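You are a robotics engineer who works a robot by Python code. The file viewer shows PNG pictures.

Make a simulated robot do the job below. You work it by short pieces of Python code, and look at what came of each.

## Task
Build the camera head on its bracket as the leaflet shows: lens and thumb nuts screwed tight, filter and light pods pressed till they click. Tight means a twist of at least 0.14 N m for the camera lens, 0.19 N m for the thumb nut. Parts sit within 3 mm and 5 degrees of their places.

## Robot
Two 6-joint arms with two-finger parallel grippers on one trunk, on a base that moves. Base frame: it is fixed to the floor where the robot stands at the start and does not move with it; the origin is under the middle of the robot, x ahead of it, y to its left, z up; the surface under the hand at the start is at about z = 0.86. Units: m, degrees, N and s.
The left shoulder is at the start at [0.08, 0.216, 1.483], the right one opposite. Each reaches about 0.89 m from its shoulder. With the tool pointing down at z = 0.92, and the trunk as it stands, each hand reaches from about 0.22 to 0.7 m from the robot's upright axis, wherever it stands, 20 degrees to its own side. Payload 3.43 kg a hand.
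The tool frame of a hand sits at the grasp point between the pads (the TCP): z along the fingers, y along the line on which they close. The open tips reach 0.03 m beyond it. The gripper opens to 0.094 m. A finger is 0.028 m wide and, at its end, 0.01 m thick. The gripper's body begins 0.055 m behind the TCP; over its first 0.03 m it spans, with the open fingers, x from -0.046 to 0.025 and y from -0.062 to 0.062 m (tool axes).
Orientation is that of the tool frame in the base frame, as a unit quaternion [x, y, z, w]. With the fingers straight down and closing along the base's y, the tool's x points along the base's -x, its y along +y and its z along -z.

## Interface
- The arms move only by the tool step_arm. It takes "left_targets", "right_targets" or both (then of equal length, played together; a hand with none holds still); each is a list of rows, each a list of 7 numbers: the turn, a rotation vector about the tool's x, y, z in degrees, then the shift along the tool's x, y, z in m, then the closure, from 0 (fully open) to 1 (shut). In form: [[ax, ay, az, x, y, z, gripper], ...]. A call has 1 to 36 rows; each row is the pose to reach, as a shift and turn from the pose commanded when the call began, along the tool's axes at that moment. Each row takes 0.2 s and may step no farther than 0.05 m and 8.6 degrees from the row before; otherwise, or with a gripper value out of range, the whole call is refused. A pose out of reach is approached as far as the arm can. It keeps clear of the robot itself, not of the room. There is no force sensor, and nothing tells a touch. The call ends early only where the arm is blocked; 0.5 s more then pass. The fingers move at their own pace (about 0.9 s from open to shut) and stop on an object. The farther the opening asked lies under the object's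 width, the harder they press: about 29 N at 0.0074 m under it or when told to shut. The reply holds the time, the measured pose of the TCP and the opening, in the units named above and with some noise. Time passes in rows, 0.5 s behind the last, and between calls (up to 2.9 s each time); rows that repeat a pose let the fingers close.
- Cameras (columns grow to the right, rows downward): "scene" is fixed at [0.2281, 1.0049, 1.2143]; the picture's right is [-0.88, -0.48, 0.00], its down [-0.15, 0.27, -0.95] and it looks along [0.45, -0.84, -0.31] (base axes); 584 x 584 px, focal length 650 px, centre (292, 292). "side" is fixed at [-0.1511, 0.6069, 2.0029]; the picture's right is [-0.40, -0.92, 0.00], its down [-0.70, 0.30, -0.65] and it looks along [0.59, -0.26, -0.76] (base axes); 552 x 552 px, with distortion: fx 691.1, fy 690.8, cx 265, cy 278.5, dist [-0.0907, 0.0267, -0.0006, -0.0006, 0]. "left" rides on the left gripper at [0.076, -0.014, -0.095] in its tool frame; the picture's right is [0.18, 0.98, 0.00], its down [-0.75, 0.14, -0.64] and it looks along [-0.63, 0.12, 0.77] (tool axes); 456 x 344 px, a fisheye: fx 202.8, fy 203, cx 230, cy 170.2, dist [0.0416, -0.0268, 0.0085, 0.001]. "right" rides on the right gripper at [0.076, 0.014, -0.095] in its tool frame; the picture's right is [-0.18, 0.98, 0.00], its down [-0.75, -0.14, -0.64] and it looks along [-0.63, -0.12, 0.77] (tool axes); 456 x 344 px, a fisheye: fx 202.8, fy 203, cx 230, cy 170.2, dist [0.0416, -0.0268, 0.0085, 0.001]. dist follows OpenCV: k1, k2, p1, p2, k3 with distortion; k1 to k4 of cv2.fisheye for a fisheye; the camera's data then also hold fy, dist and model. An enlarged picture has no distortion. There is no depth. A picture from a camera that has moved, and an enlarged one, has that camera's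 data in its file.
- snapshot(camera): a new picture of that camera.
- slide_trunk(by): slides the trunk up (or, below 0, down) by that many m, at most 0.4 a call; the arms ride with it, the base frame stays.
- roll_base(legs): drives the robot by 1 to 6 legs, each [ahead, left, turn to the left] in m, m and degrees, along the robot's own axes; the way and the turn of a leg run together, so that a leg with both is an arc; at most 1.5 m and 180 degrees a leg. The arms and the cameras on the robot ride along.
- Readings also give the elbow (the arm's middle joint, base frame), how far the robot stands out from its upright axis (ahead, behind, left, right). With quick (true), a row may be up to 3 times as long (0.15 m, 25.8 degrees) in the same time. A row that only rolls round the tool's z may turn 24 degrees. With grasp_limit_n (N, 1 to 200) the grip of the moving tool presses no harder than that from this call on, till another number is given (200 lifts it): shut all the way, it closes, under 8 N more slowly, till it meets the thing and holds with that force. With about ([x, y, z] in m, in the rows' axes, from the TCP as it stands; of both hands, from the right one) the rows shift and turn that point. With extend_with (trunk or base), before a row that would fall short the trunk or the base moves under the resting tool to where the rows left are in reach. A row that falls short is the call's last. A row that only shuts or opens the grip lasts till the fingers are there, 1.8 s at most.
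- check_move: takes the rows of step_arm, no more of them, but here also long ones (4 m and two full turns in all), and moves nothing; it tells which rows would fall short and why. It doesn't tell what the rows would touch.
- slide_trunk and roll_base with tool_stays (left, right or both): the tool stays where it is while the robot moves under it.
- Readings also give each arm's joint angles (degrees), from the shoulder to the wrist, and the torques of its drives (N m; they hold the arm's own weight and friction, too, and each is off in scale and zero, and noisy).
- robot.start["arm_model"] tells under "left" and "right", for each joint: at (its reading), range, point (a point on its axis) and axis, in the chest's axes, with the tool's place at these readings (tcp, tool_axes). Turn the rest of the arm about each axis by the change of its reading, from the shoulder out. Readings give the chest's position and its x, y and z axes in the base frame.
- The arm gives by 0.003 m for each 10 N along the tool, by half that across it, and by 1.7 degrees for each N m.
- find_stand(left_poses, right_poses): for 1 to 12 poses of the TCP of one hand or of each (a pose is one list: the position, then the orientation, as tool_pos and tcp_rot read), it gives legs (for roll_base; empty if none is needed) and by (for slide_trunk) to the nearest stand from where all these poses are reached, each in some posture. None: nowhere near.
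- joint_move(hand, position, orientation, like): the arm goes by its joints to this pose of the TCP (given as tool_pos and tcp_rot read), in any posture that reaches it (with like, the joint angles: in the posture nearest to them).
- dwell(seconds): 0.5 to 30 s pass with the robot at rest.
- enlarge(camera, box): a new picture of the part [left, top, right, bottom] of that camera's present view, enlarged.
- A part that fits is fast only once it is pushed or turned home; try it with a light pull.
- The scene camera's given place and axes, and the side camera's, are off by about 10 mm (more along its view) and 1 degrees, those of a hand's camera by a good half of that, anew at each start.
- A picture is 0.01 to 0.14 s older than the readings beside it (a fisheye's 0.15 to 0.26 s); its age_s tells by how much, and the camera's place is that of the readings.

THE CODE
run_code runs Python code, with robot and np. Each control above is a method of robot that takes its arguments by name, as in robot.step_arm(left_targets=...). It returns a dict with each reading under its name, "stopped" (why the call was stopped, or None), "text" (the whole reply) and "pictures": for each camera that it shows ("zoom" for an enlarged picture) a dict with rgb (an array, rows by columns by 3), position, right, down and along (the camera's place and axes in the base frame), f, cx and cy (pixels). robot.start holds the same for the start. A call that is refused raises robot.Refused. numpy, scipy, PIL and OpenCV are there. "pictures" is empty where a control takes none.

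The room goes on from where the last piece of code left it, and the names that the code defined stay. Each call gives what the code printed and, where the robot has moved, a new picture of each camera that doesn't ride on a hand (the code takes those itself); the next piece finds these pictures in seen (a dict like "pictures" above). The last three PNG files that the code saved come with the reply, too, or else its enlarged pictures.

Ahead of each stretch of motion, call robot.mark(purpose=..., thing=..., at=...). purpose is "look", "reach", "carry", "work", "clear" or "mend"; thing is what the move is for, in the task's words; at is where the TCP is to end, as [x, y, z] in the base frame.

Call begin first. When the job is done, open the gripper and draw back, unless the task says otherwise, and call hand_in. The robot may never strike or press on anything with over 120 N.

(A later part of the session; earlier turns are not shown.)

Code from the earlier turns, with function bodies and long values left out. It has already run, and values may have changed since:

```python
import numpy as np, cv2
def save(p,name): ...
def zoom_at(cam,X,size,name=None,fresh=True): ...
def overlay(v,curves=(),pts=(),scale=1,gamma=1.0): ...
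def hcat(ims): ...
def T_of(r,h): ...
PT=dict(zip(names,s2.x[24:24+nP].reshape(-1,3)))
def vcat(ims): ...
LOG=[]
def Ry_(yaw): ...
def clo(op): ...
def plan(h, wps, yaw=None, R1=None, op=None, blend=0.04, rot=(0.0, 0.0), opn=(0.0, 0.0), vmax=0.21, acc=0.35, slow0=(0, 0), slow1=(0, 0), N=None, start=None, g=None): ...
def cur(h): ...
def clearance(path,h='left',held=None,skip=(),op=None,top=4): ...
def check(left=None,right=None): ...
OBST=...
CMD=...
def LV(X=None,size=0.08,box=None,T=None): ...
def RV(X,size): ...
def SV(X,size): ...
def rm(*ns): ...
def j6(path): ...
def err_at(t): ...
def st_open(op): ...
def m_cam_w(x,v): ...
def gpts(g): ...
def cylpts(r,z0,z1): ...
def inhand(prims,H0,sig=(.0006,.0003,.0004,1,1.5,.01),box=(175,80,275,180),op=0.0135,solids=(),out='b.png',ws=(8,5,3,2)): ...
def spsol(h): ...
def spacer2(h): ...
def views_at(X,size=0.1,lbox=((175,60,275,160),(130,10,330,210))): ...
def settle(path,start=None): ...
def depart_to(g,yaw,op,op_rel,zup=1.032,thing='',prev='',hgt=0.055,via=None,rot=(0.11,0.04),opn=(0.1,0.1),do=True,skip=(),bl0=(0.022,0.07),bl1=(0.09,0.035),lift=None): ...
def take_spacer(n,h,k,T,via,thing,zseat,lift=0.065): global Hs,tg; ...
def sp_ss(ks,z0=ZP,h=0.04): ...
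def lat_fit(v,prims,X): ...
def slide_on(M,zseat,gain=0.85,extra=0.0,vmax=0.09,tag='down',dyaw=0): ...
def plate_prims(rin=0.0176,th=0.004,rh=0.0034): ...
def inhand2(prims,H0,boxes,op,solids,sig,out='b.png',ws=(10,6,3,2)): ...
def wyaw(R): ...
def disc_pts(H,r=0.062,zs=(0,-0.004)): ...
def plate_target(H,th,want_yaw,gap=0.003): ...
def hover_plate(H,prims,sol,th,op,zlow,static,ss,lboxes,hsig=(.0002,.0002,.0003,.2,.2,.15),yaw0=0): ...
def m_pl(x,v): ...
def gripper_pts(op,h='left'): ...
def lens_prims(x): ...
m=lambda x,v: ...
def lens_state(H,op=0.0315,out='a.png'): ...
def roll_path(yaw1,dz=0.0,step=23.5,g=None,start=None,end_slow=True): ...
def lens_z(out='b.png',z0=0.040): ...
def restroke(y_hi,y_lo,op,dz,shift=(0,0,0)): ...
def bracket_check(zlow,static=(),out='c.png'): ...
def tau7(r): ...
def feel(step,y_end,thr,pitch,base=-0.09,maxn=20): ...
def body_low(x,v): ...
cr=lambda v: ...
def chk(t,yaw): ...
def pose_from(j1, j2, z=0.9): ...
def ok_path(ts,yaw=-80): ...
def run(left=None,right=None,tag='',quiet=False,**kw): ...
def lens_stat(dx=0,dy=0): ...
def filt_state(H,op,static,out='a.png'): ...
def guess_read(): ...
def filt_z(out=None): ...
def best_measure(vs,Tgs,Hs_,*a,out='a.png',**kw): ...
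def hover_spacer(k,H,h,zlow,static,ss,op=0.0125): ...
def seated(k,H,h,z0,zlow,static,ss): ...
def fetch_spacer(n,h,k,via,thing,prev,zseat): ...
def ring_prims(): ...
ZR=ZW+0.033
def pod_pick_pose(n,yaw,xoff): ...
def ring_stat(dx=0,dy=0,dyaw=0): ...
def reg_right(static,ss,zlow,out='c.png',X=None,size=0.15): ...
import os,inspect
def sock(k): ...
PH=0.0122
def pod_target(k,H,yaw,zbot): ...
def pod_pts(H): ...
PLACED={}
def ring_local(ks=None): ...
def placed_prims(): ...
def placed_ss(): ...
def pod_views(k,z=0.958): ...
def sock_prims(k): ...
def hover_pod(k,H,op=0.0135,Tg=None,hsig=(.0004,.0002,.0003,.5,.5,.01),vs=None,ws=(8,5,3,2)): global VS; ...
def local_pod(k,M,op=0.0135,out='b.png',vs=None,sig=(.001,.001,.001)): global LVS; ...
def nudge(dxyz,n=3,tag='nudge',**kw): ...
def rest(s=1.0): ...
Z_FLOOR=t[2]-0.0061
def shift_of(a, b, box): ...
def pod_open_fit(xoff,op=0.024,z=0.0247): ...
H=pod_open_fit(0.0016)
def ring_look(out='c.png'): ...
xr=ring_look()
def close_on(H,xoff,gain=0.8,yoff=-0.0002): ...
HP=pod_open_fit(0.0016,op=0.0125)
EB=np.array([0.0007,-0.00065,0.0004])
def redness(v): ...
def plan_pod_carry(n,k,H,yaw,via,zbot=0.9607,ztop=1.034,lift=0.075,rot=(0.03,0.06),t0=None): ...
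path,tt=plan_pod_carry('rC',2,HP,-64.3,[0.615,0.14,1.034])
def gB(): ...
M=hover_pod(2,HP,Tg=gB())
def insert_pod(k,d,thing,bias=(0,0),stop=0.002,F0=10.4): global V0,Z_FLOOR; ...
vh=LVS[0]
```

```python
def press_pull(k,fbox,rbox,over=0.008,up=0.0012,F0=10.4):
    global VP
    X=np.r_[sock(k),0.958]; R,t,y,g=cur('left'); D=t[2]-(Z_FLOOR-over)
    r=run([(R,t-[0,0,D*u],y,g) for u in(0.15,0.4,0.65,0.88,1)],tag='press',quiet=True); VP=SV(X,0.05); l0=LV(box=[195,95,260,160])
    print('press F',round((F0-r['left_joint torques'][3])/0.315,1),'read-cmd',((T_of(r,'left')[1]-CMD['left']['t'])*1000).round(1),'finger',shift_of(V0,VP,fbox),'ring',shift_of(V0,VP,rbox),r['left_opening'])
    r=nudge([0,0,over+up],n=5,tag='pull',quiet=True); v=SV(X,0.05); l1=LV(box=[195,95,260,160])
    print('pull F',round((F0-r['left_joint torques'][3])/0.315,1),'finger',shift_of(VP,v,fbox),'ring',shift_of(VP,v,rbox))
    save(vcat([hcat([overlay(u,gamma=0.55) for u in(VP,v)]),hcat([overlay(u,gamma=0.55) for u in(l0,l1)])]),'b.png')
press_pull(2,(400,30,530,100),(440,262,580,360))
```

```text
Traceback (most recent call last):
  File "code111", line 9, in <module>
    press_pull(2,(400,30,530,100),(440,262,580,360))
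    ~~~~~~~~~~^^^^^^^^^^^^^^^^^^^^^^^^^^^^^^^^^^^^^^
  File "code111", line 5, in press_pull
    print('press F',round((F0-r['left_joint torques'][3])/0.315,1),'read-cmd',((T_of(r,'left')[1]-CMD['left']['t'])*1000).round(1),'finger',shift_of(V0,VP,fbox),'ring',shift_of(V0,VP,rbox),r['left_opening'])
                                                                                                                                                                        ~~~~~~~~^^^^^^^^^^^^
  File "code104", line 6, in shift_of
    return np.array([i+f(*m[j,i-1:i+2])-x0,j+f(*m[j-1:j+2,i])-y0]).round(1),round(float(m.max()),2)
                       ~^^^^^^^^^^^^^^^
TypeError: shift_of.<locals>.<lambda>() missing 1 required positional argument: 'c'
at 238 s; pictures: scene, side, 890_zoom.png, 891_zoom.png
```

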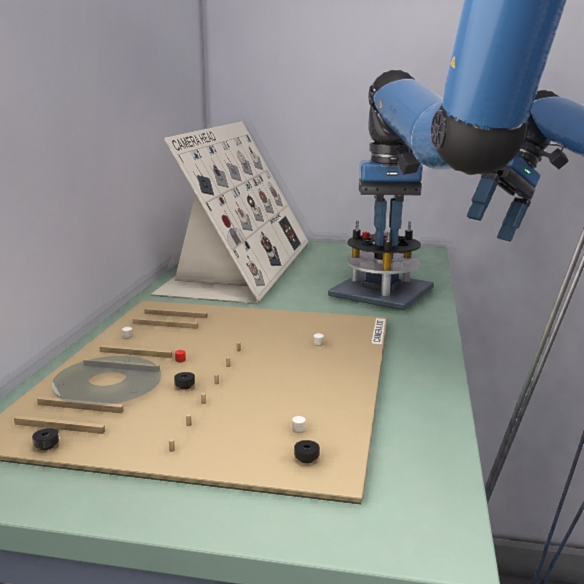

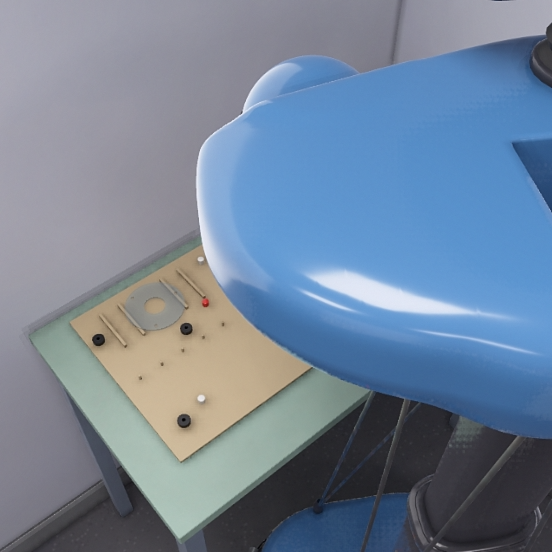

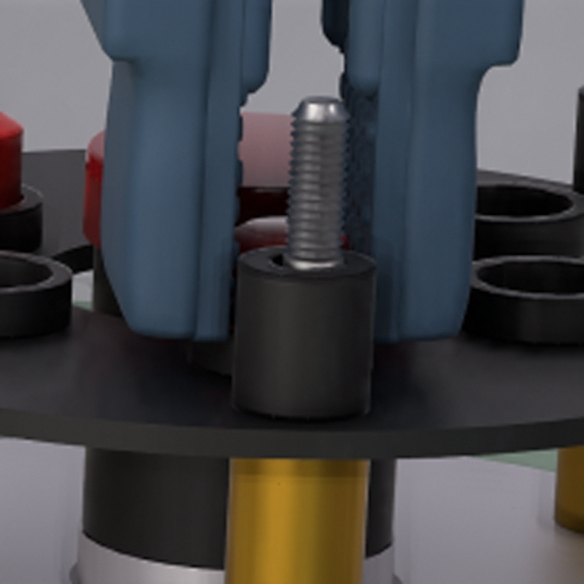

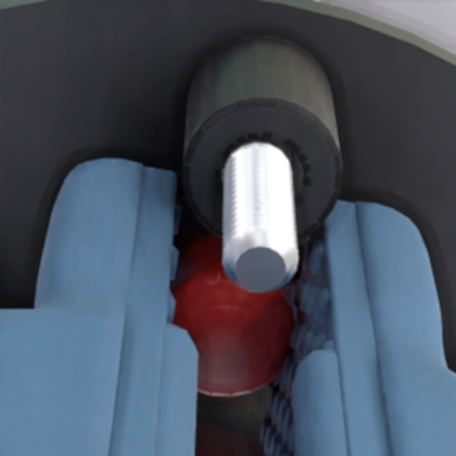

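```python
def shift_of(a,b,box,m_=45):
    x0,y0,x1,y1=box; A=cv2.GaussianBlur(np.asarray(a['rgb']).astype(np.float32),(0,0),1); Bm=cv2.GaussianBlur(np.asarray(b['rgb']).astype(np.float32),(0,0),1)
    Bm=cv2.copyMakeBorder(Bm,m_,m_,m_,m_,cv2.BORDER_REPLICATE)[y0:y1+2*m_,x0:x1+2*m_]
    m=cv2.matchTemplate(Bm,A[y0:y1,x0:x1],cv2.TM_CCOEFF_NORMED); mm=m[1:-1,1:-1]; j,i=np.array(np.unravel_index(mm.argmax(),mm.shape))+1
    f=lambda a,b,c:float(np.clip(0.5*(a-c)/(a-2*b+c-1e-9),-1,1))
    return np.array([i+f(*m[j,i-1:i+2])-m_,j+f(*m[j-1:j+2,i])-m_]).round(1),round(float(m.max()),2)
print(LOG[-1][1]['left_joint torques'] if 'left_joint torques' in LOG[-1][1] else LOG[-1][1].keys())
X=np.r_[sock(2),0.958]; l0=LV(box=[195,95,260,160])
r=nudge([0,0,Z_FLOOR+0.0007-CMD['left']['t'][2]],n=5,tag='pull'); v=SV(X,0.05); l1=LV(box=[195,95,260,160])
print('finger',shift_of(VP,v,(400,30,530,100)),'ring',shift_of(VP,v,(470,250,560,350)),shift_of(VP,v,(230,370,380,470)))
save(vcat([hcat([overlay(u,gamma=0.55) for u in(VP,v)]),hcat([overlay(u,gamma=0.55) for u in(l0,l1)])]),'b.png')
```

```text
[-1.19, 5.81, -0.46, 3.56, 0.22, 0.59, -0.12]
[pull] left t=239.3 n=5 cmd [0.5708 0.0033 0.9866] -64.3 read-cmd mm [-0.3 -1.3  0.7] deg [0.06 0.1  0.03] open 0.0123 q [-39.8, 14.5, 0.0, 87.3, 0.1, -101.9, -9.8] tau [1.01, 13.15, -0.61, 10.75, -0.68, 0.25, -0.14] trunk [-0.836, 0.004]
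finger (array([-2.8, -5.1]), 1.0) ring (array([-0.6, -2.8]), 0.99) (array([-0., -5.]), 0.99)
at 239 s; pictures: scene, side, b.png
```

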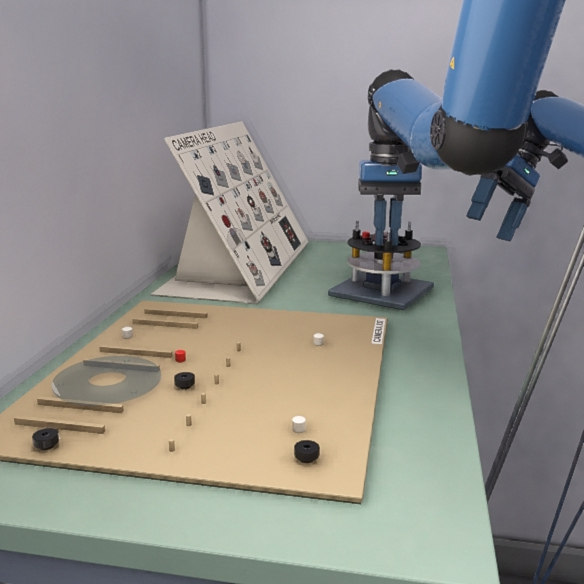

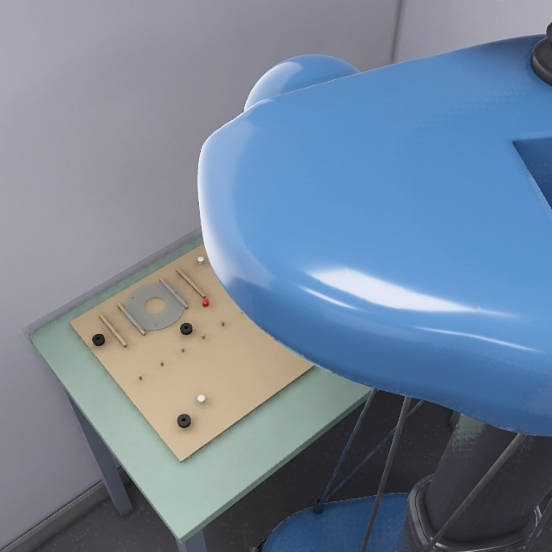

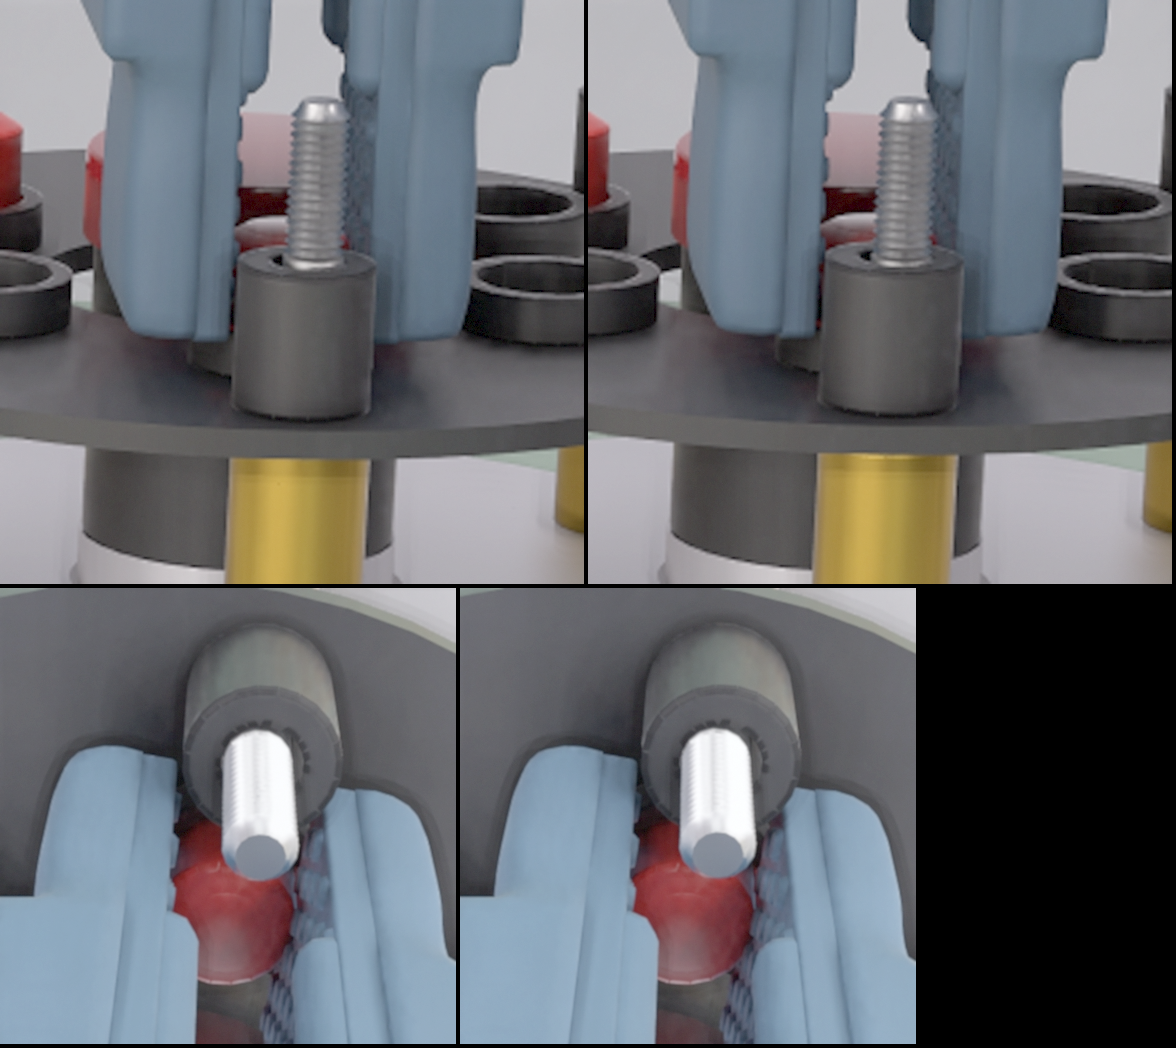

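```python
r=nudge([-0.00048,-0.00035,0.0011],n=2,tag='pull'); v=SV(X,0.05); l1=LV(box=[195,95,260,160])
print('finger',shift_of(VP,v,(400,30,530,100)),'ring',shift_of(VP,v,(470,250,560,350)),shift_of(VP,v,(230,370,380,470)))
save(hcat([overlay(u,gamma=0.55) for u in(v,l1)]),'b.png')
```

```text
[pull] left t=239.8 n=2 cmd [0.5703 0.003  0.9877] -64.3 read-cmd mm [ 0.6 -1.4 -0.8] deg [0.16 0.04 0.13] open 0.0123 q [-39.9, 14.5, 0.0, 87.5, 0.0, -102.1, -9.7] tau [-0.7, 13.35, -0.59, 11.15, -0.27, 0.08, -0.09] trunk [-0.836, 0.004]
finger (array([ -1.5, -13.6]), 1.0) ring (array([  0.2, -10.9]), 0.98) (array([ 0.4, -9.6]), 0.92)
at 240 s; pictures: scene, side, b.png
```

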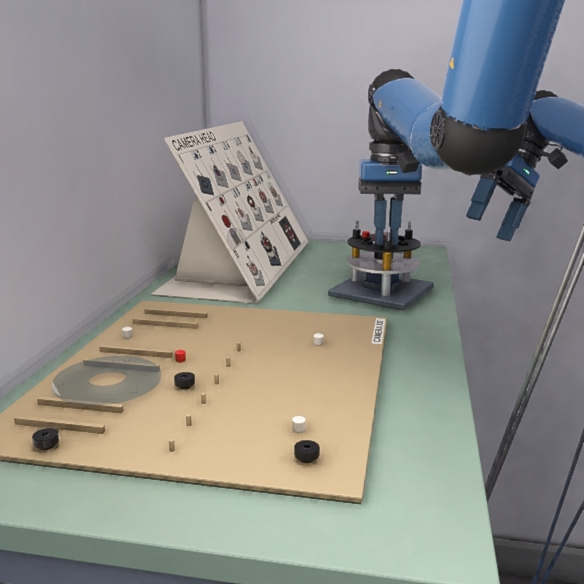

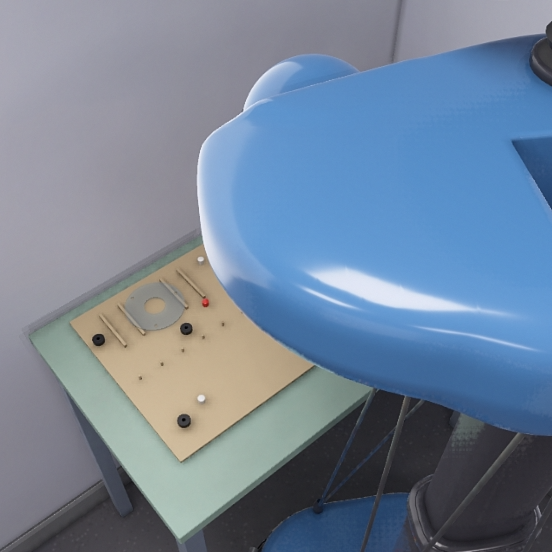

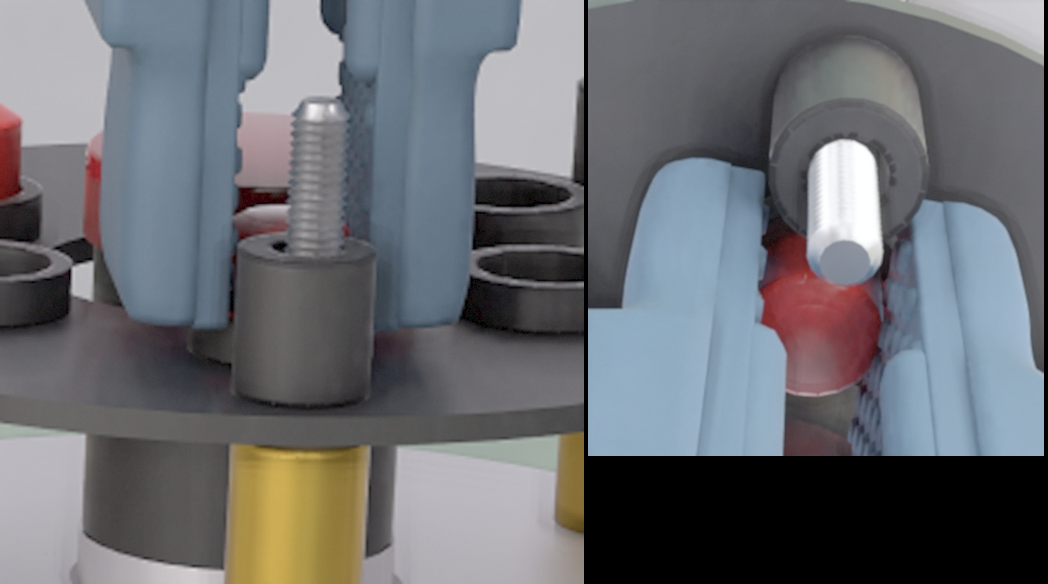

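```python
r=nudge([0,0,-0.0018],n=2,tag='set back',quiet=True)
PLACED[2]=ZR+PH; OBST['p2']=(*sock(2),0.007,ZR+0.015); OBST['p0']=(*sock(0),0.007,ZR+0.015)
g=pod_pick_pose('rB',-124.3,-0.0016); print(g)
p=depart_to(g,-124.3,0.024,0.0185,thing='red light pod',prev='red light pod',do=False,skip=('p2',),bl0=(0.016,0.07))
print(clearance(p,skip=('p2','so2','so1','so3','slL','lens','ringpl'),top=6))
for q in p: print(q[1].round(4),round(q[2],1),round(0.094*(1-q[3]),4))
```

```text
[0.71329645 0.38339035 0.90363533]
19 [('hand:bar3_19', np.float64(-1.7), 18), ('hand:bar3_21', np.float64(-1.7), 18), ('hand:bar3_20', np.float64(-1.4), 18), ('hand:bar3_18', np.float64(-1.3), 18), ('hand:so2', np.float64(2.9), 0)] j4 min 82 j6 min -109.2 j7 -127..-10
[('hand:bar3_19', np.float64(-1.7), 18), ('hand:bar3_21', np.float64(-1.7), 18), ('hand:bar3_20', np.float64(-1.4), 18), ('hand:bar3_18', np.float64(-1.3), 18), ('hand:rodL', np.float64(1.9), 0), ('hand:bar3_17', np.float64(2.9), 17)]
[0.5703 0.003  0.9948] -64.3 0.0185
[0.5703 0.003  1.0142] -64.3 0.0185
[0.5736 0.0119 1.024 ] -64.3 0.0185
[0.5832 0.0373 1.0242] -64.3 0.0185
[0.597  0.0739 1.0183] -64.3 0.0185
[0.6114 0.1123 1.0109] -66.8 0.019
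[0.6251 0.1488 1.0039] -73.8 0.0198
[0.6367 0.1795 0.998 ] -81.7 0.0207
[0.6482 0.2102 0.992 ] -89.7 0.0217
[0.6597 0.2409 0.9861] -97.6 0.0226
[0.6713 0.2716 0.9802] -105.6 0.0234
[0.6828 0.3023 0.9743] -113.5 0.0239
[0.6959 0.3371 0.9653] -120.9 0.024
[0.7081 0.3694 0.9491] -124.1 0.024
[0.7132 0.3831 0.9276] -124.3 0.024
[0.7133 0.3834 0.912 ] -124.3 0.024
[0.7133 0.3834 0.906 ] -124.3 0.024
[0.7133 0.3834 0.9041] -124.3 0.024
[0.7133 0.3834 0.9036] -124.3 0.024
at 240 s; pictures: scene, side
```

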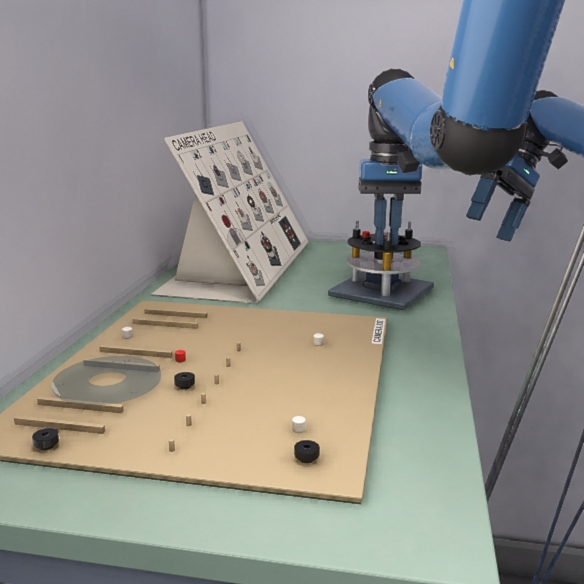

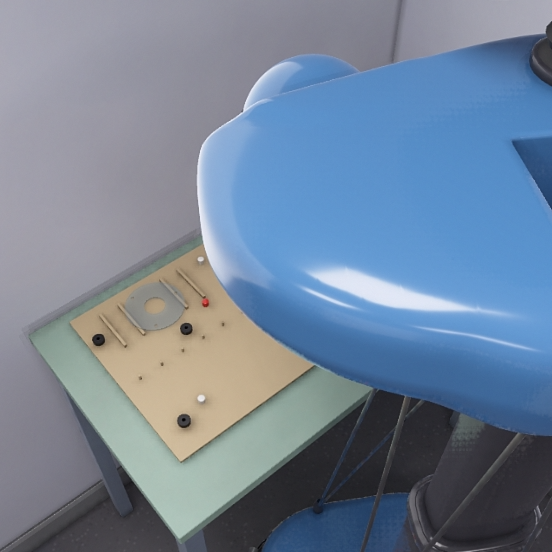

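```python
def pose_clear(t,yaw,op,skip=()):
    W=gripper_pts(op)@Ry_(yaw).T+t; best=(9,'')
    for n,(x,y,r,z) in OBST.items():
        if n in skip: continue
        a=np.hypot(W[:,0]-x,W[:,1]-y)-r; b=W[:,2]-z; d=np.where((a<0)&(b<0),np.maximum(a,b),np.hypot(np.maximum(a,0),np.maximum(b,0))).min()
        best=min(best,(round(d*1000,1),n))
    return best
for yaw in range(-200,20,10):
    g=pod_pick_pose('rB',yaw,-0.0016); print(yaw,pose_clear(g+err_at(g),yaw,0.022,('rB',)))
X=np.r_[PT['rB'][:2],0.873]; v=SV(X,0.07); v2=zoom_at('side',X,0.09)
bar=np.array([[*OBST[k][:2],0.8753] for k in OBST if k.startswith('bar3')])
save(hcat([overlay(u,pts=[*bar[-6:],np.r_[PT['rB'][:2],0.880]],gamma=0.7) for u in(v,v2)]),'b.png')
```

```text
-200 (np.float64(3.6), 'bar3_20')
-190 (np.float64(6.6), 'bar3_21')
-180 (np.float64(3.6), 'bar3_21')
-170 (np.float64(0.7), 'bar3_21')
-160 (np.float64(-1.1), 'bar3_21')
-150 (np.float64(-1.1), 'bar3_20')
-140 (np.float64(-1.1), 'bar3_20')
-130 (np.float64(-1.1), 'bar3_19')
-120 (np.float64(-1.1), 'bar3_19')
-110 (np.float64(-1.1), 'bar3_20')
-100 (np.float64(-1.1), 'bar3_20')
-90 (np.float64(-1.1), 'bar3_20')
-80 (np.float64(-1.1), 'bar3_20')
-70 (np.float64(-1.1), 'bar3_19')
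-60 (np.float64(-1.1), 'bar3_19')
-50 (np.float64(-1.1), 'bar3_21')
-40 (np.float64(0.3), 'bar3_21')
-30 (np.float64(3.2), 'bar3_21')
-20 (np.float64(6.0), 'bar3_21')
-10 (np.float64(7.2), 'bar3_21')
0 (np.float64(4.4), 'bar3_21')
10 (np.float64(1.5), 'bar3_21')
at 240 s; pictures: b.png
```

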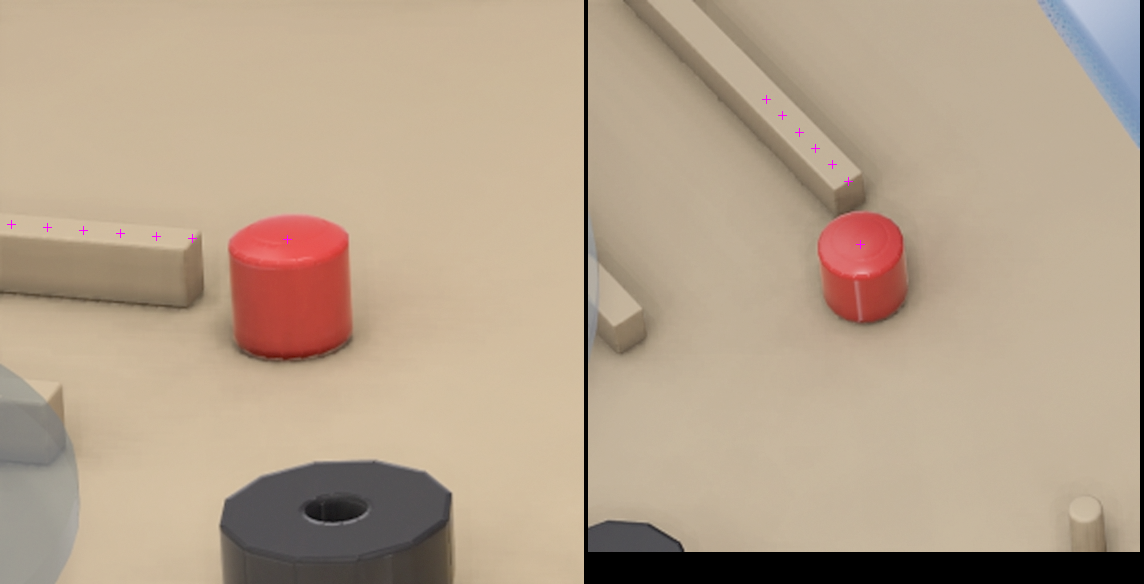

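```python
g=pod_pick_pose('rB',-14,-0.0016)
p=depart_to(g,-14,0.023,0.0185,thing='red light pod',prev='red light pod',do=False,skip=('p2',),bl0=(0.016,0.07))
cl=clearance(p,skip=('p2','so2','so1','so3','slL','lens','ringpl'),top=6); print(cl)
assert cl[0][1]>1.5
depart_to(g,-14,0.023,0.0185,thing='red light pod',prev='red light pod',skip=('p2',),bl0=(0.016,0.07)); rest(0.5)
H=pod_open_fit(-0.0016,op=0.023); xr=ring_look()
```

```text
18 [('hand:so2', np.float64(2.9), 0), ('hand:slL', np.float64(2.9), 0), ('hand:so1', np.float64(3.0), 0), ('hand:so3', np.float64(3.3), 0), ('hand:lens', np.float64(3.4), 0)] j4 min 82 j6 min -109.3 j7 -22..-10
[('hand:rodL', np.float64(1.9), 0), ('hand:rB', np.float64(3.8), 15), ('hand:bar3_21', np.float64(8.3), 16), ('hand:bar3_20', np.float64(8.8), 16), ('hand:bar3_19', np.float64(10.5), 16), ('hand:bar2_21', np.float64(11.9), 16)]
18 [('hand:so2', np.float64(2.9), 0), ('hand:slL', np.float64(2.9), 0), ('hand:so1', np.float64(3.0), 0), ('hand:so3', np.float64(3.3), 0), ('hand:lens', np.float64(3.4), 0)] j4 min 82 j6 min -109.3 j7 -22..-10
[to red light pod] left t=245.7 n=18 cmd [0.7107 0.3828 0.9036] -14.0 read-cmd mm [-0.1 -0.6 -0.2] deg [-0.03 -0.23  0.11] open 0.0234 q [17.3, 7.0, 0.0, 82.5, 0.1, -89.3, -16.5] tau [-0.67, 10.62, -0.72, 9.91, -0.1, -0.01, -0.07] trunk [-0.836, 0.004]
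rest: read-cmd [-0.1 -0.7 -0.2] tau [-0.61, 9.81, -0.38, 10.27, -0.09, 0.07, -0.08] open 0.0234
in hand [-1.63 -1.11 24.54] [-0.    0.04 -0.  ] 0.91 0.44 [44]
ring [0.3  0.28 0.06 0.05] 0.87 [477, 457]
at 246 s; pictures: scene, side, b.png, c.png
```

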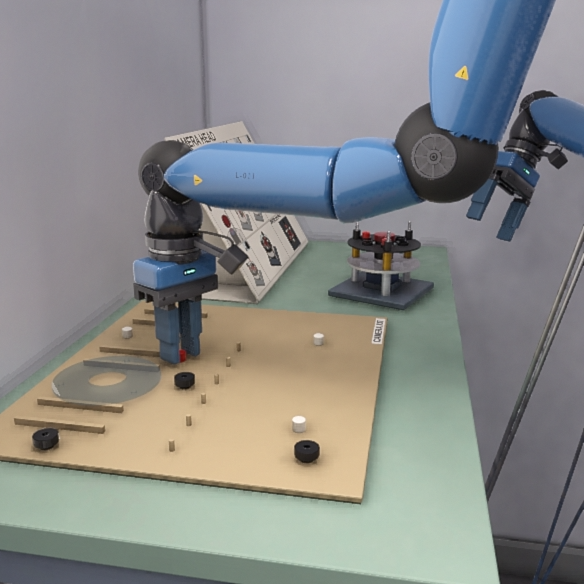

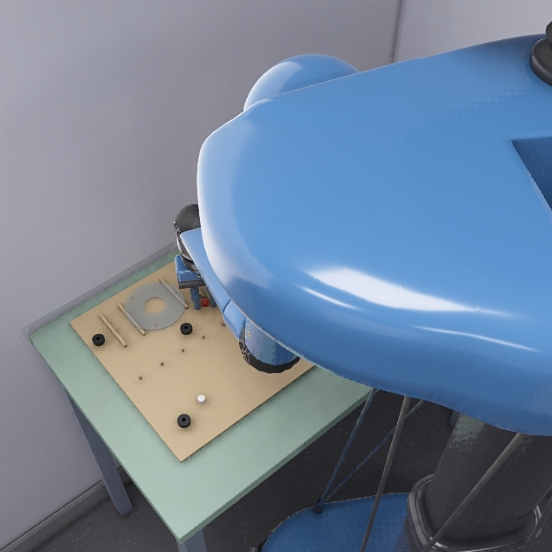

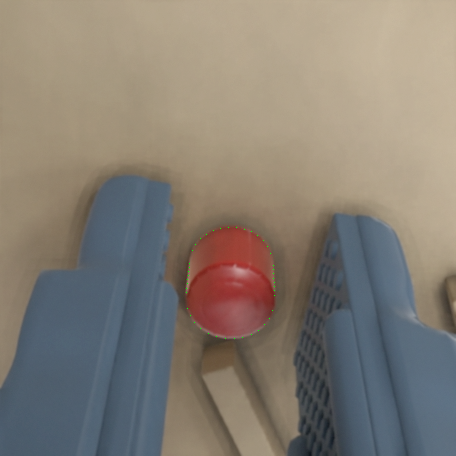

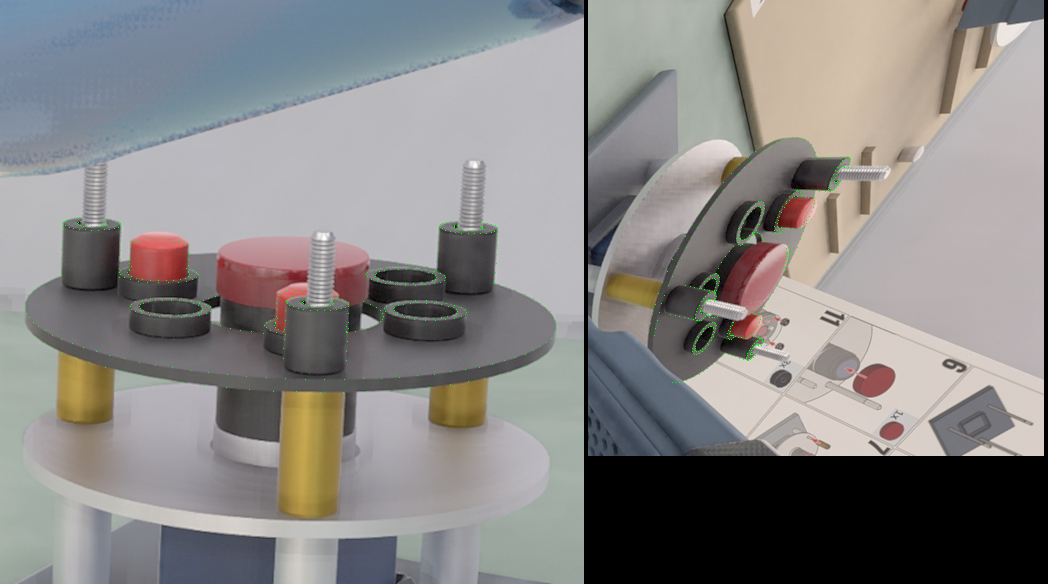

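```python
RO=np.array(xr[:2]); EB=np.array([0.0006,-0.0008,0.0006])
close_on(H,H[1][0],gain=0.6)
HP=pod_open_fit(-0.0016,op=0.0125)
path,tt=plan_pod_carry('rB',4,HP,-124.3,[0.62,0.12,1.034],rot=(0.035,0.05))
cl=clearance(path,held=pod_pts(HP),op=0.0135,top=3); assert cl[0][1]>1.5
robot.mark(purpose='carry',thing='red light pod',at=(tt-[0,0,0.0105]).tolist())
run(path,tag='carry rB'); rest(0.6)
M=hover_pod(4,HP,Tg=gB()); d=local_pod(4,M)
```

```text
[close] left t=247.0 n=2 cmd [0.7106 0.3822 0.9036] -14.0 read-cmd mm [-0.9  0.2  0.4] deg [-0.03 -0.23  0.11] open 0.0126 q [17.2, 6.9, 0.0, 82.7, 0.1, -89.4, -16.4] tau [-0.81, 9.71, -0.61, 10.18, -0.06, 0.1, -0.08] trunk [-0.836, 0.004]
in hand [-2.35 -0.11 24.62] [0.01 0.   0.  ] 0.89 0.39 [28]
25 [ 0.5664 -0.0525  0.9969] [('hand:lens', np.float64(2.7), 24), ('hand:slR', np.float64(2.9), 24), ('hand:bar3_21', np.float64(4.1), 0), ('held:slR', np.float64(4.9), 22), ('held:so4', np.float64(4.9), 24), ('held:bar3_21', np.float64(5.6), 0)] every row is in reach j4 min 78 j6 min -111.8 j7 -69..-16
[carry rB] left t=252.4 n=25 cmd [ 0.5664 -0.0525  0.9969] -124.3 read-cmd mm [0.1 0.1 1.2] deg [-0.05 -0.15 -0.01] open 0.0126 q [-44.1, 21.9, 0.0, 78.5, -0.1, -100.3, -65.6] tau [-0.62, 14.67, -0.47, 10.05, -0.09, 0.24, -0.09] trunk [-0.836, 0.004]
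rest: read-cmd [ 0.2 -0.   1.3] tau [-0.85, 14.35, -0.37, 10.5, -0.14, 0.06, -0.06] open 0.0126
fit 0.85 0.4 [416, 420, 210, 542] | tool-cmd mm [ 0.73 -1.38  0.85] deg [-0.06  0.04 -0.08] sd [0.11 0.13 0.08] | right [-0.24  0.28 -0.05] | bracket [0.42 0.04] 0.08
   held in tool [-1.95 -0.3  24.46] d [0.13 0.16 0.  ] | world [565.76 -55.3  973.32] tilt [0.15 0.06] yaw -110.38
   pod foot - socket floor (mm) [ 0.    0.14 10.92]
local: foot-floor [ 0.16  0.29 10.45] sd [0.06 0.09 0.05] shifts [ 0.02 -0.01  0.2  -0.49  0.03  0.04] 0.76 0.43 [139, 65, 89]
at 253 s; pictures: scene, side, a.png, b.png
```

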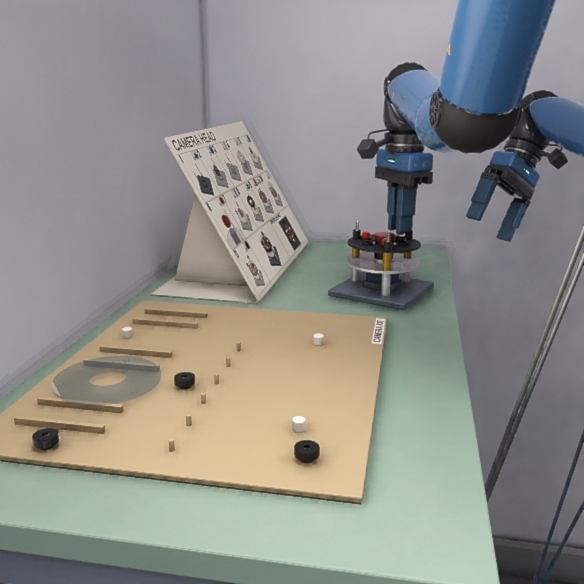

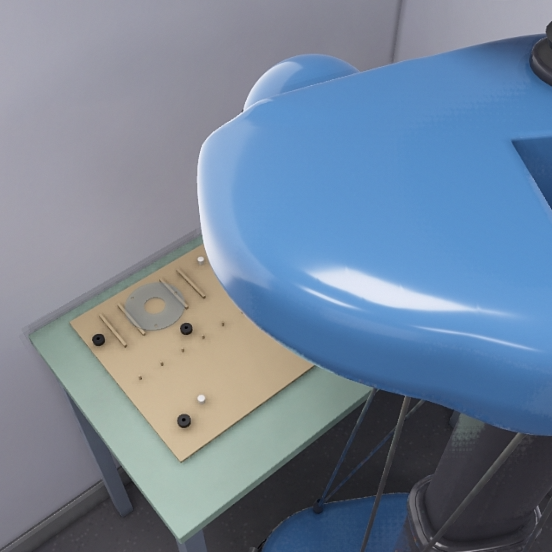

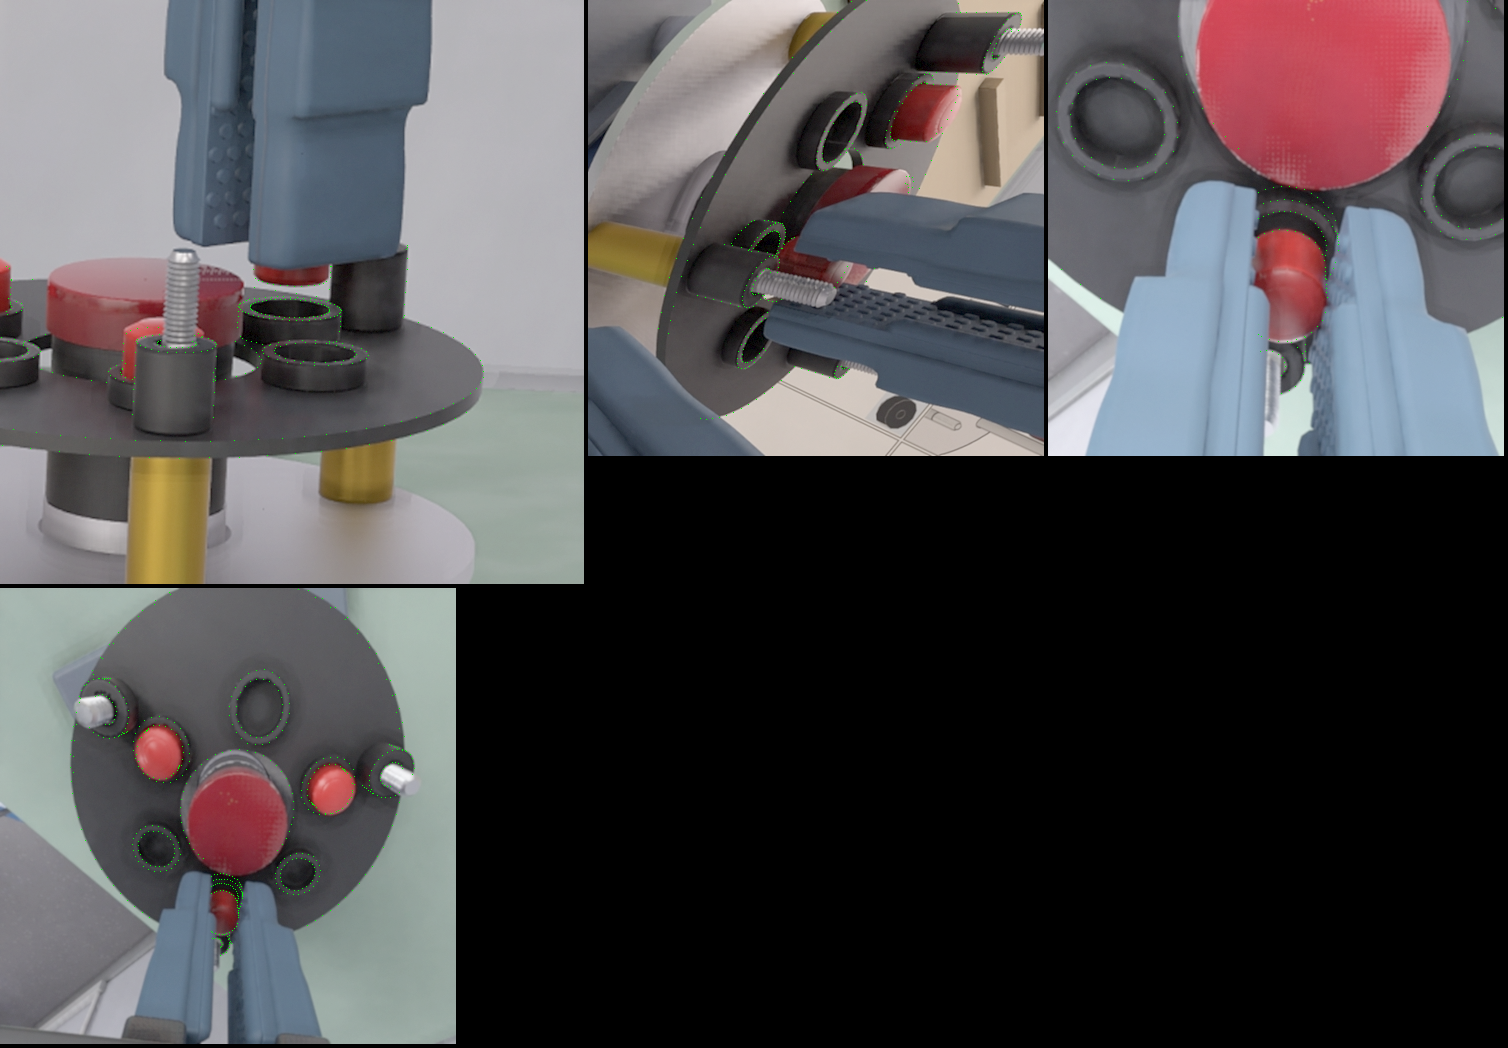

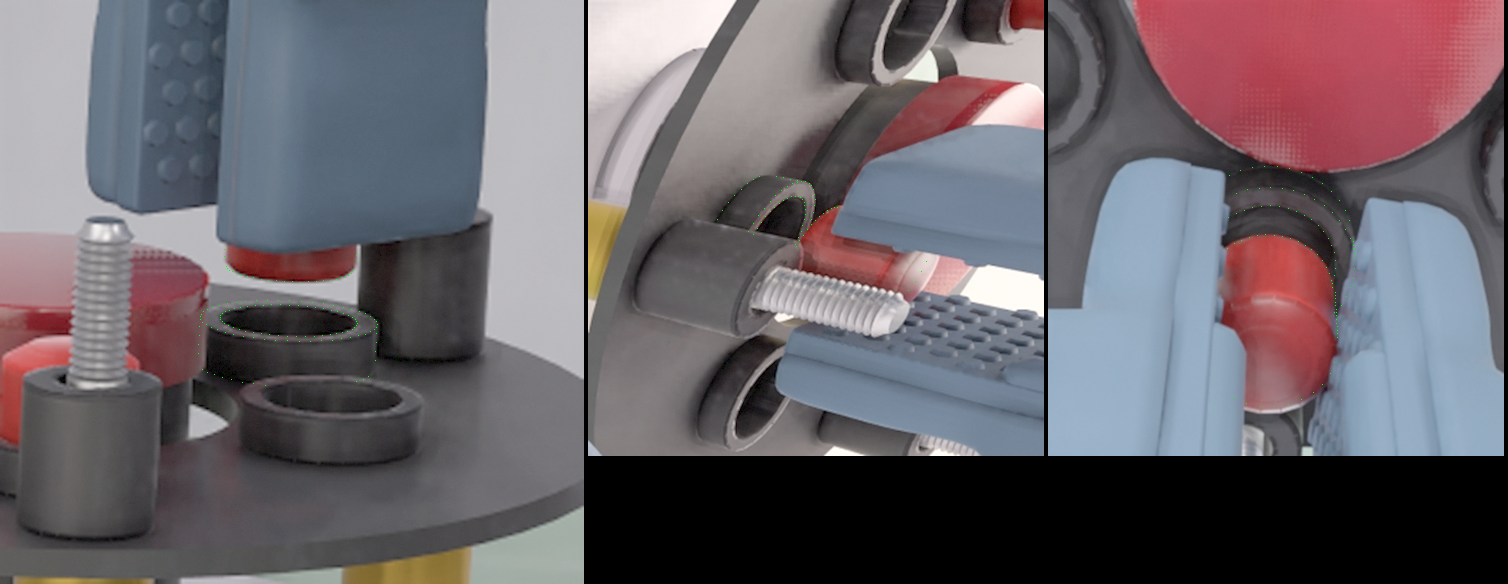

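```python
vh=LVS[0]
r=insert_pod(4,np.array([0.0001,0.0002,0.0106]),'red light pod',bias=(-0.00005,-0.00007))
F=(10.4-r['left_joint torques'][3])/0.315; print('finger',shift_of(vh,V0,(80,150,330,255),m_=100),'ring',shift_of(vh,V0,(240,385,430,470)))
os.replace('b.png','c.png')
def press_pull(k,fbox,rbox,over=0.008,up=0.0012,F0=10.4):
    global VP
    X=np.r_[sock(k),0.958]; R,t,y,g=cur('left'); D=t[2]-(Z_FLOOR-over)
    r=run([(R,t-[0,0,D*u],y,g) for u in(0.15,0.4,0.65,0.88,1)],tag='press',quiet=True); VP=SV(X,0.05); l0=LV(box=[195,95,260,160])
    print('press F',round((F0-r['left_joint torques'][3])/0.315,1),r['left_joint torques'],'finger',shift_of(V0,VP,fbox),'ring',shift_of(V0,VP,rbox),r['left_opening'])
    r=nudge([0,0,over+up],n=5,tag='pull',quiet=True); v=SV(X,0.05); l1=LV(box=[195,95,260,160])
    print('pull F',round((F0-r['left_joint torques'][3])/0.315,1),r['left_joint torques'],'finger',shift_of(VP,v,fbox),'ring',shift_of(VP,v,rbox))
    save(vcat([hcat([overlay(u,gamma=0.55) for u in(VP,v)]),hcat([overlay(u,gamma=0.55) for u in(l0,l1)])]),'b.png')
if abs(F)<2.5: press_pull(4,(80,20,500,130),(240,390,430,470),up=0.0013)
```

```text
[insert] left t=254.9 n=9 cmd [ 0.5662 -0.0527  0.9883] -124.3 read-cmd mm [ 0.7 -1.4  0.8] deg [-0.1  -0.05 -0.01] open 0.0126 q [-44.1, 21.8, 0.0, 77.0, -0.1, -98.7, -65.6] tau [-0.13, 14.49, -0.37, 10.36, -0.03, 0.08, -0.11] trunk [-0.836, 0.004]
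F 0.1
finger (array([-98.8, -12.2]), 0.4) ring (array([0.3, 0.7]), 0.94)
press F 22.3 [-1.53, 7.72, -0.58, 3.39, 0.09, 1.15, -0.04] finger (array([ 2.2, 19.6]), 0.99) ring (array([-0.1,  0.3]), 0.98) 0.0127
pull F -1.7 [-0.82, 14.99, -0.42, 10.95, -0.16, -0.11, -0.11] finger (array([  0.3, -10. ]), 1.0) ring (array([  0.5, -11. ]), 0.98)
at 258 s; pictures: scene, side, c.png, b.png
```

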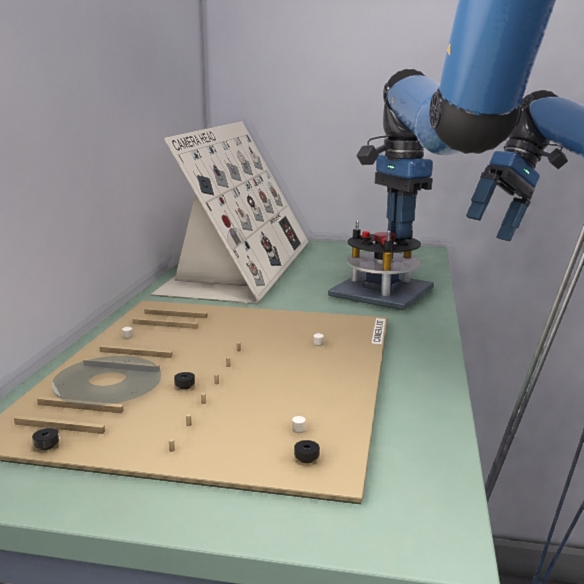

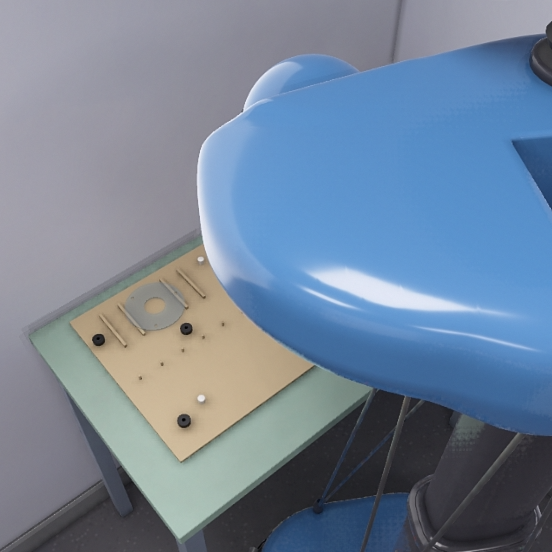

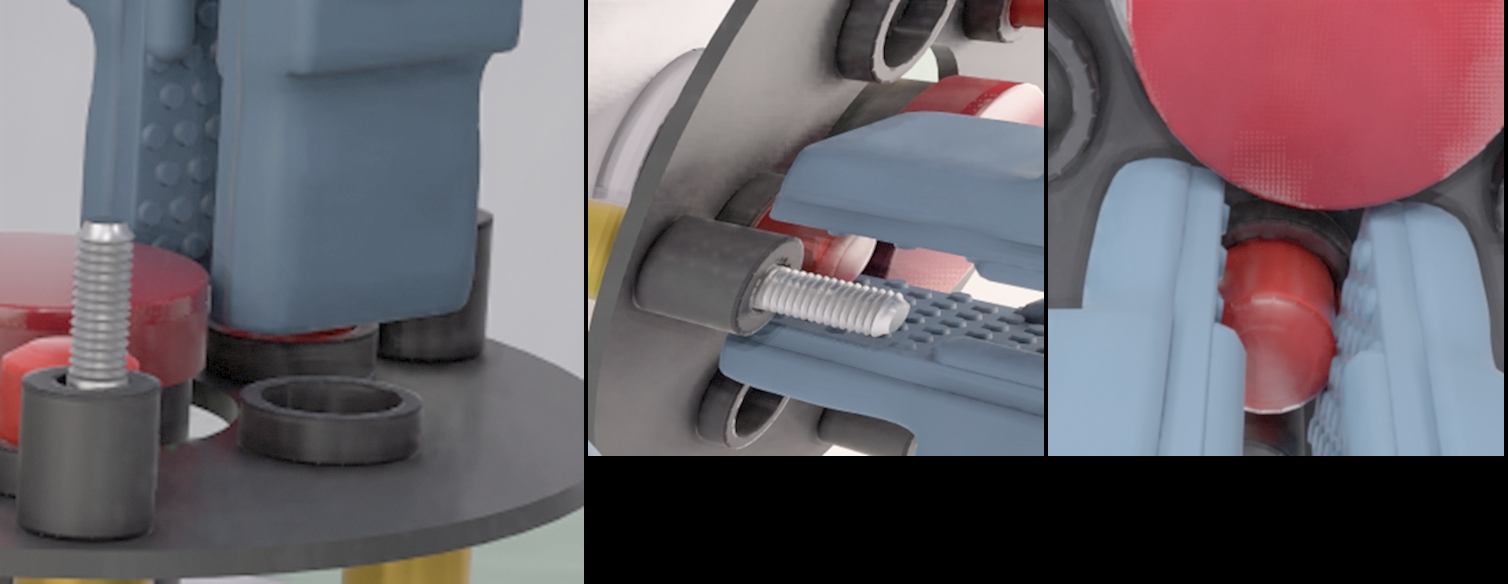

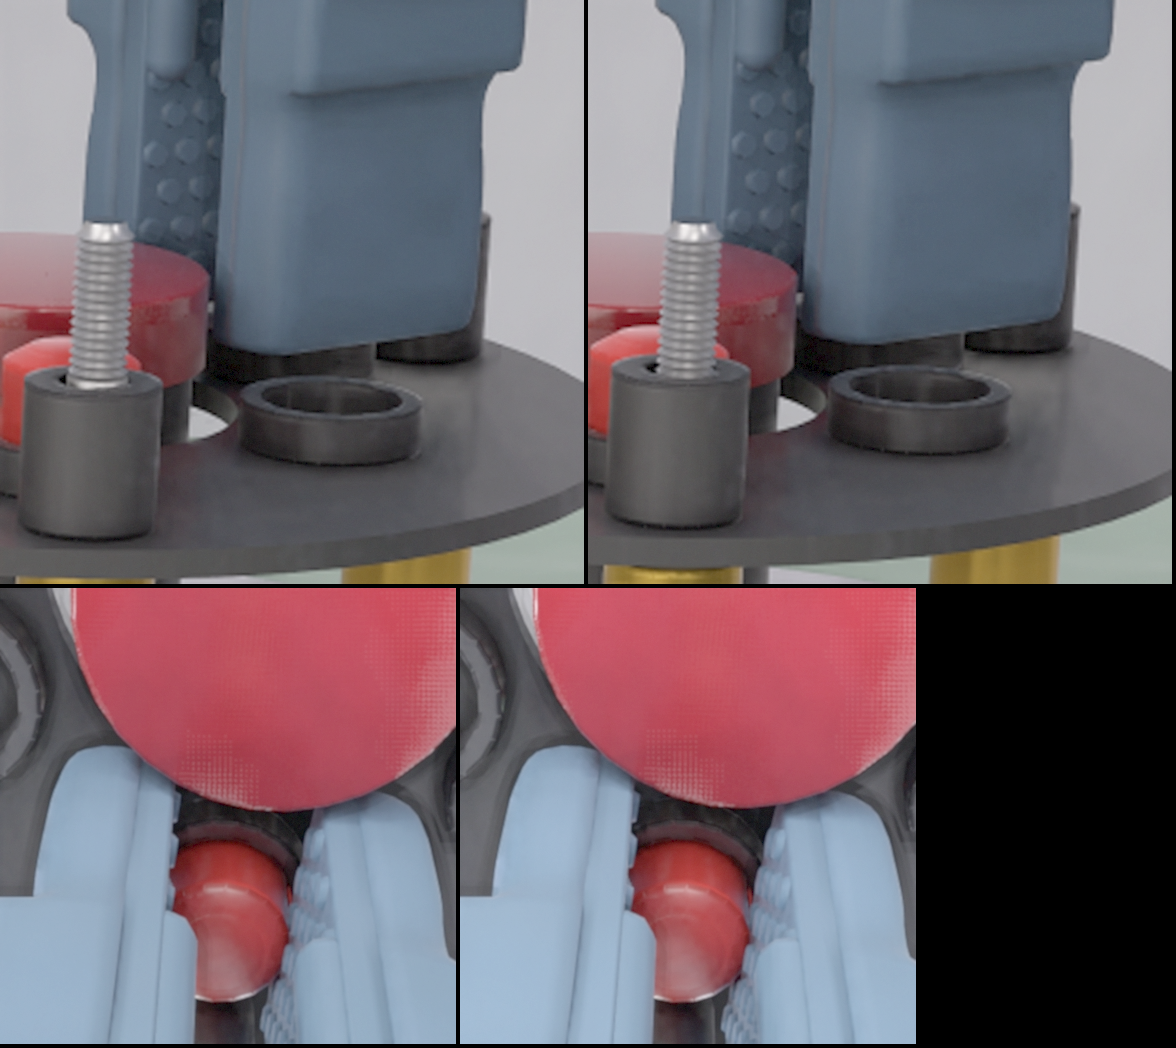

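```python
r=nudge([0,0,-0.0015],n=2,tag='set back',quiet=True)
PLACED[4]=ZR+PH; OBST['p4']=(*sock(4),0.007,ZR+0.015)
g=pod_pick_pose('w2',-124.3,-0.002); print(g,pose_clear(g+err_at(g),-124.3,0.024,('w2',)))
kw=dict(thing='white light pod',prev='red light pod',skip=('p4',),bl0=(0.016,0.05),via=[0.571,0.05,1.03])
p=depart_to(g,-124.3,0.024,0.0185,do=False,**kw)
cl=clearance(p,skip=('p4','so4','so5','so3','slR','lens','ringpl'),top=6); print(cl)
for q in p: print(q[1].round(4),round(q[2],1),round(0.094*(1-q[3]),4))
```

```text
[0.5790492  0.25075348 0.90328932] (9, '')
16 [('hand:lens', np.float64(1.2), 0), ('hand:so4', np.float64(3.0), 0), ('hand:so3', np.float64(3.0), 0), ('hand:so5', np.float64(3.3), 0), ('hand:slR', np.float64(3.9), 0)] j4 min 78 j6 min -110.3 j7 -101..-65
[('hand:rodR', np.float64(4.0), 0), ('hand:w2', np.float64(4.6), 13), ('hand:rodL', np.float64(16.1), 5), ('hand:so2', np.float64(27.7), 0), ('hand:so0', np.float64(28.1), 0), ('hand:p2', np.float64(28.8), 0)]
[ 0.5662 -0.0527  0.9943] -124.3 0.0185
[ 0.5662 -0.0527  1.0136] -124.3 0.0185
[ 0.5666 -0.0445  1.0262] -124.3 0.0185
[ 0.5678 -0.0181  1.0309] -124.3 0.0185
[0.5696 0.0199 1.0298] -124.3 0.0185
[0.5713 0.0593 1.0235] -124.3 0.0194
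[0.5729 0.0977 1.0129] -124.3 0.0209
[0.5744 0.1353 0.9995] -124.3 0.0226
[0.5759 0.1729 0.9861] -124.3 0.0237
[0.5774 0.2093 0.9699] -124.3 0.024
[0.5786 0.2394 0.9482] -124.3 0.024
[0.579  0.2507 0.9254] -124.3 0.024
[0.579  0.2508 0.9111] -124.3 0.024
[0.579  0.2508 0.9055] -124.3 0.024
[0.579  0.2508 0.9037] -124.3 0.024
[0.579  0.2508 0.9033] -124.3 0.024
at 258 s; pictures: scene, side
```

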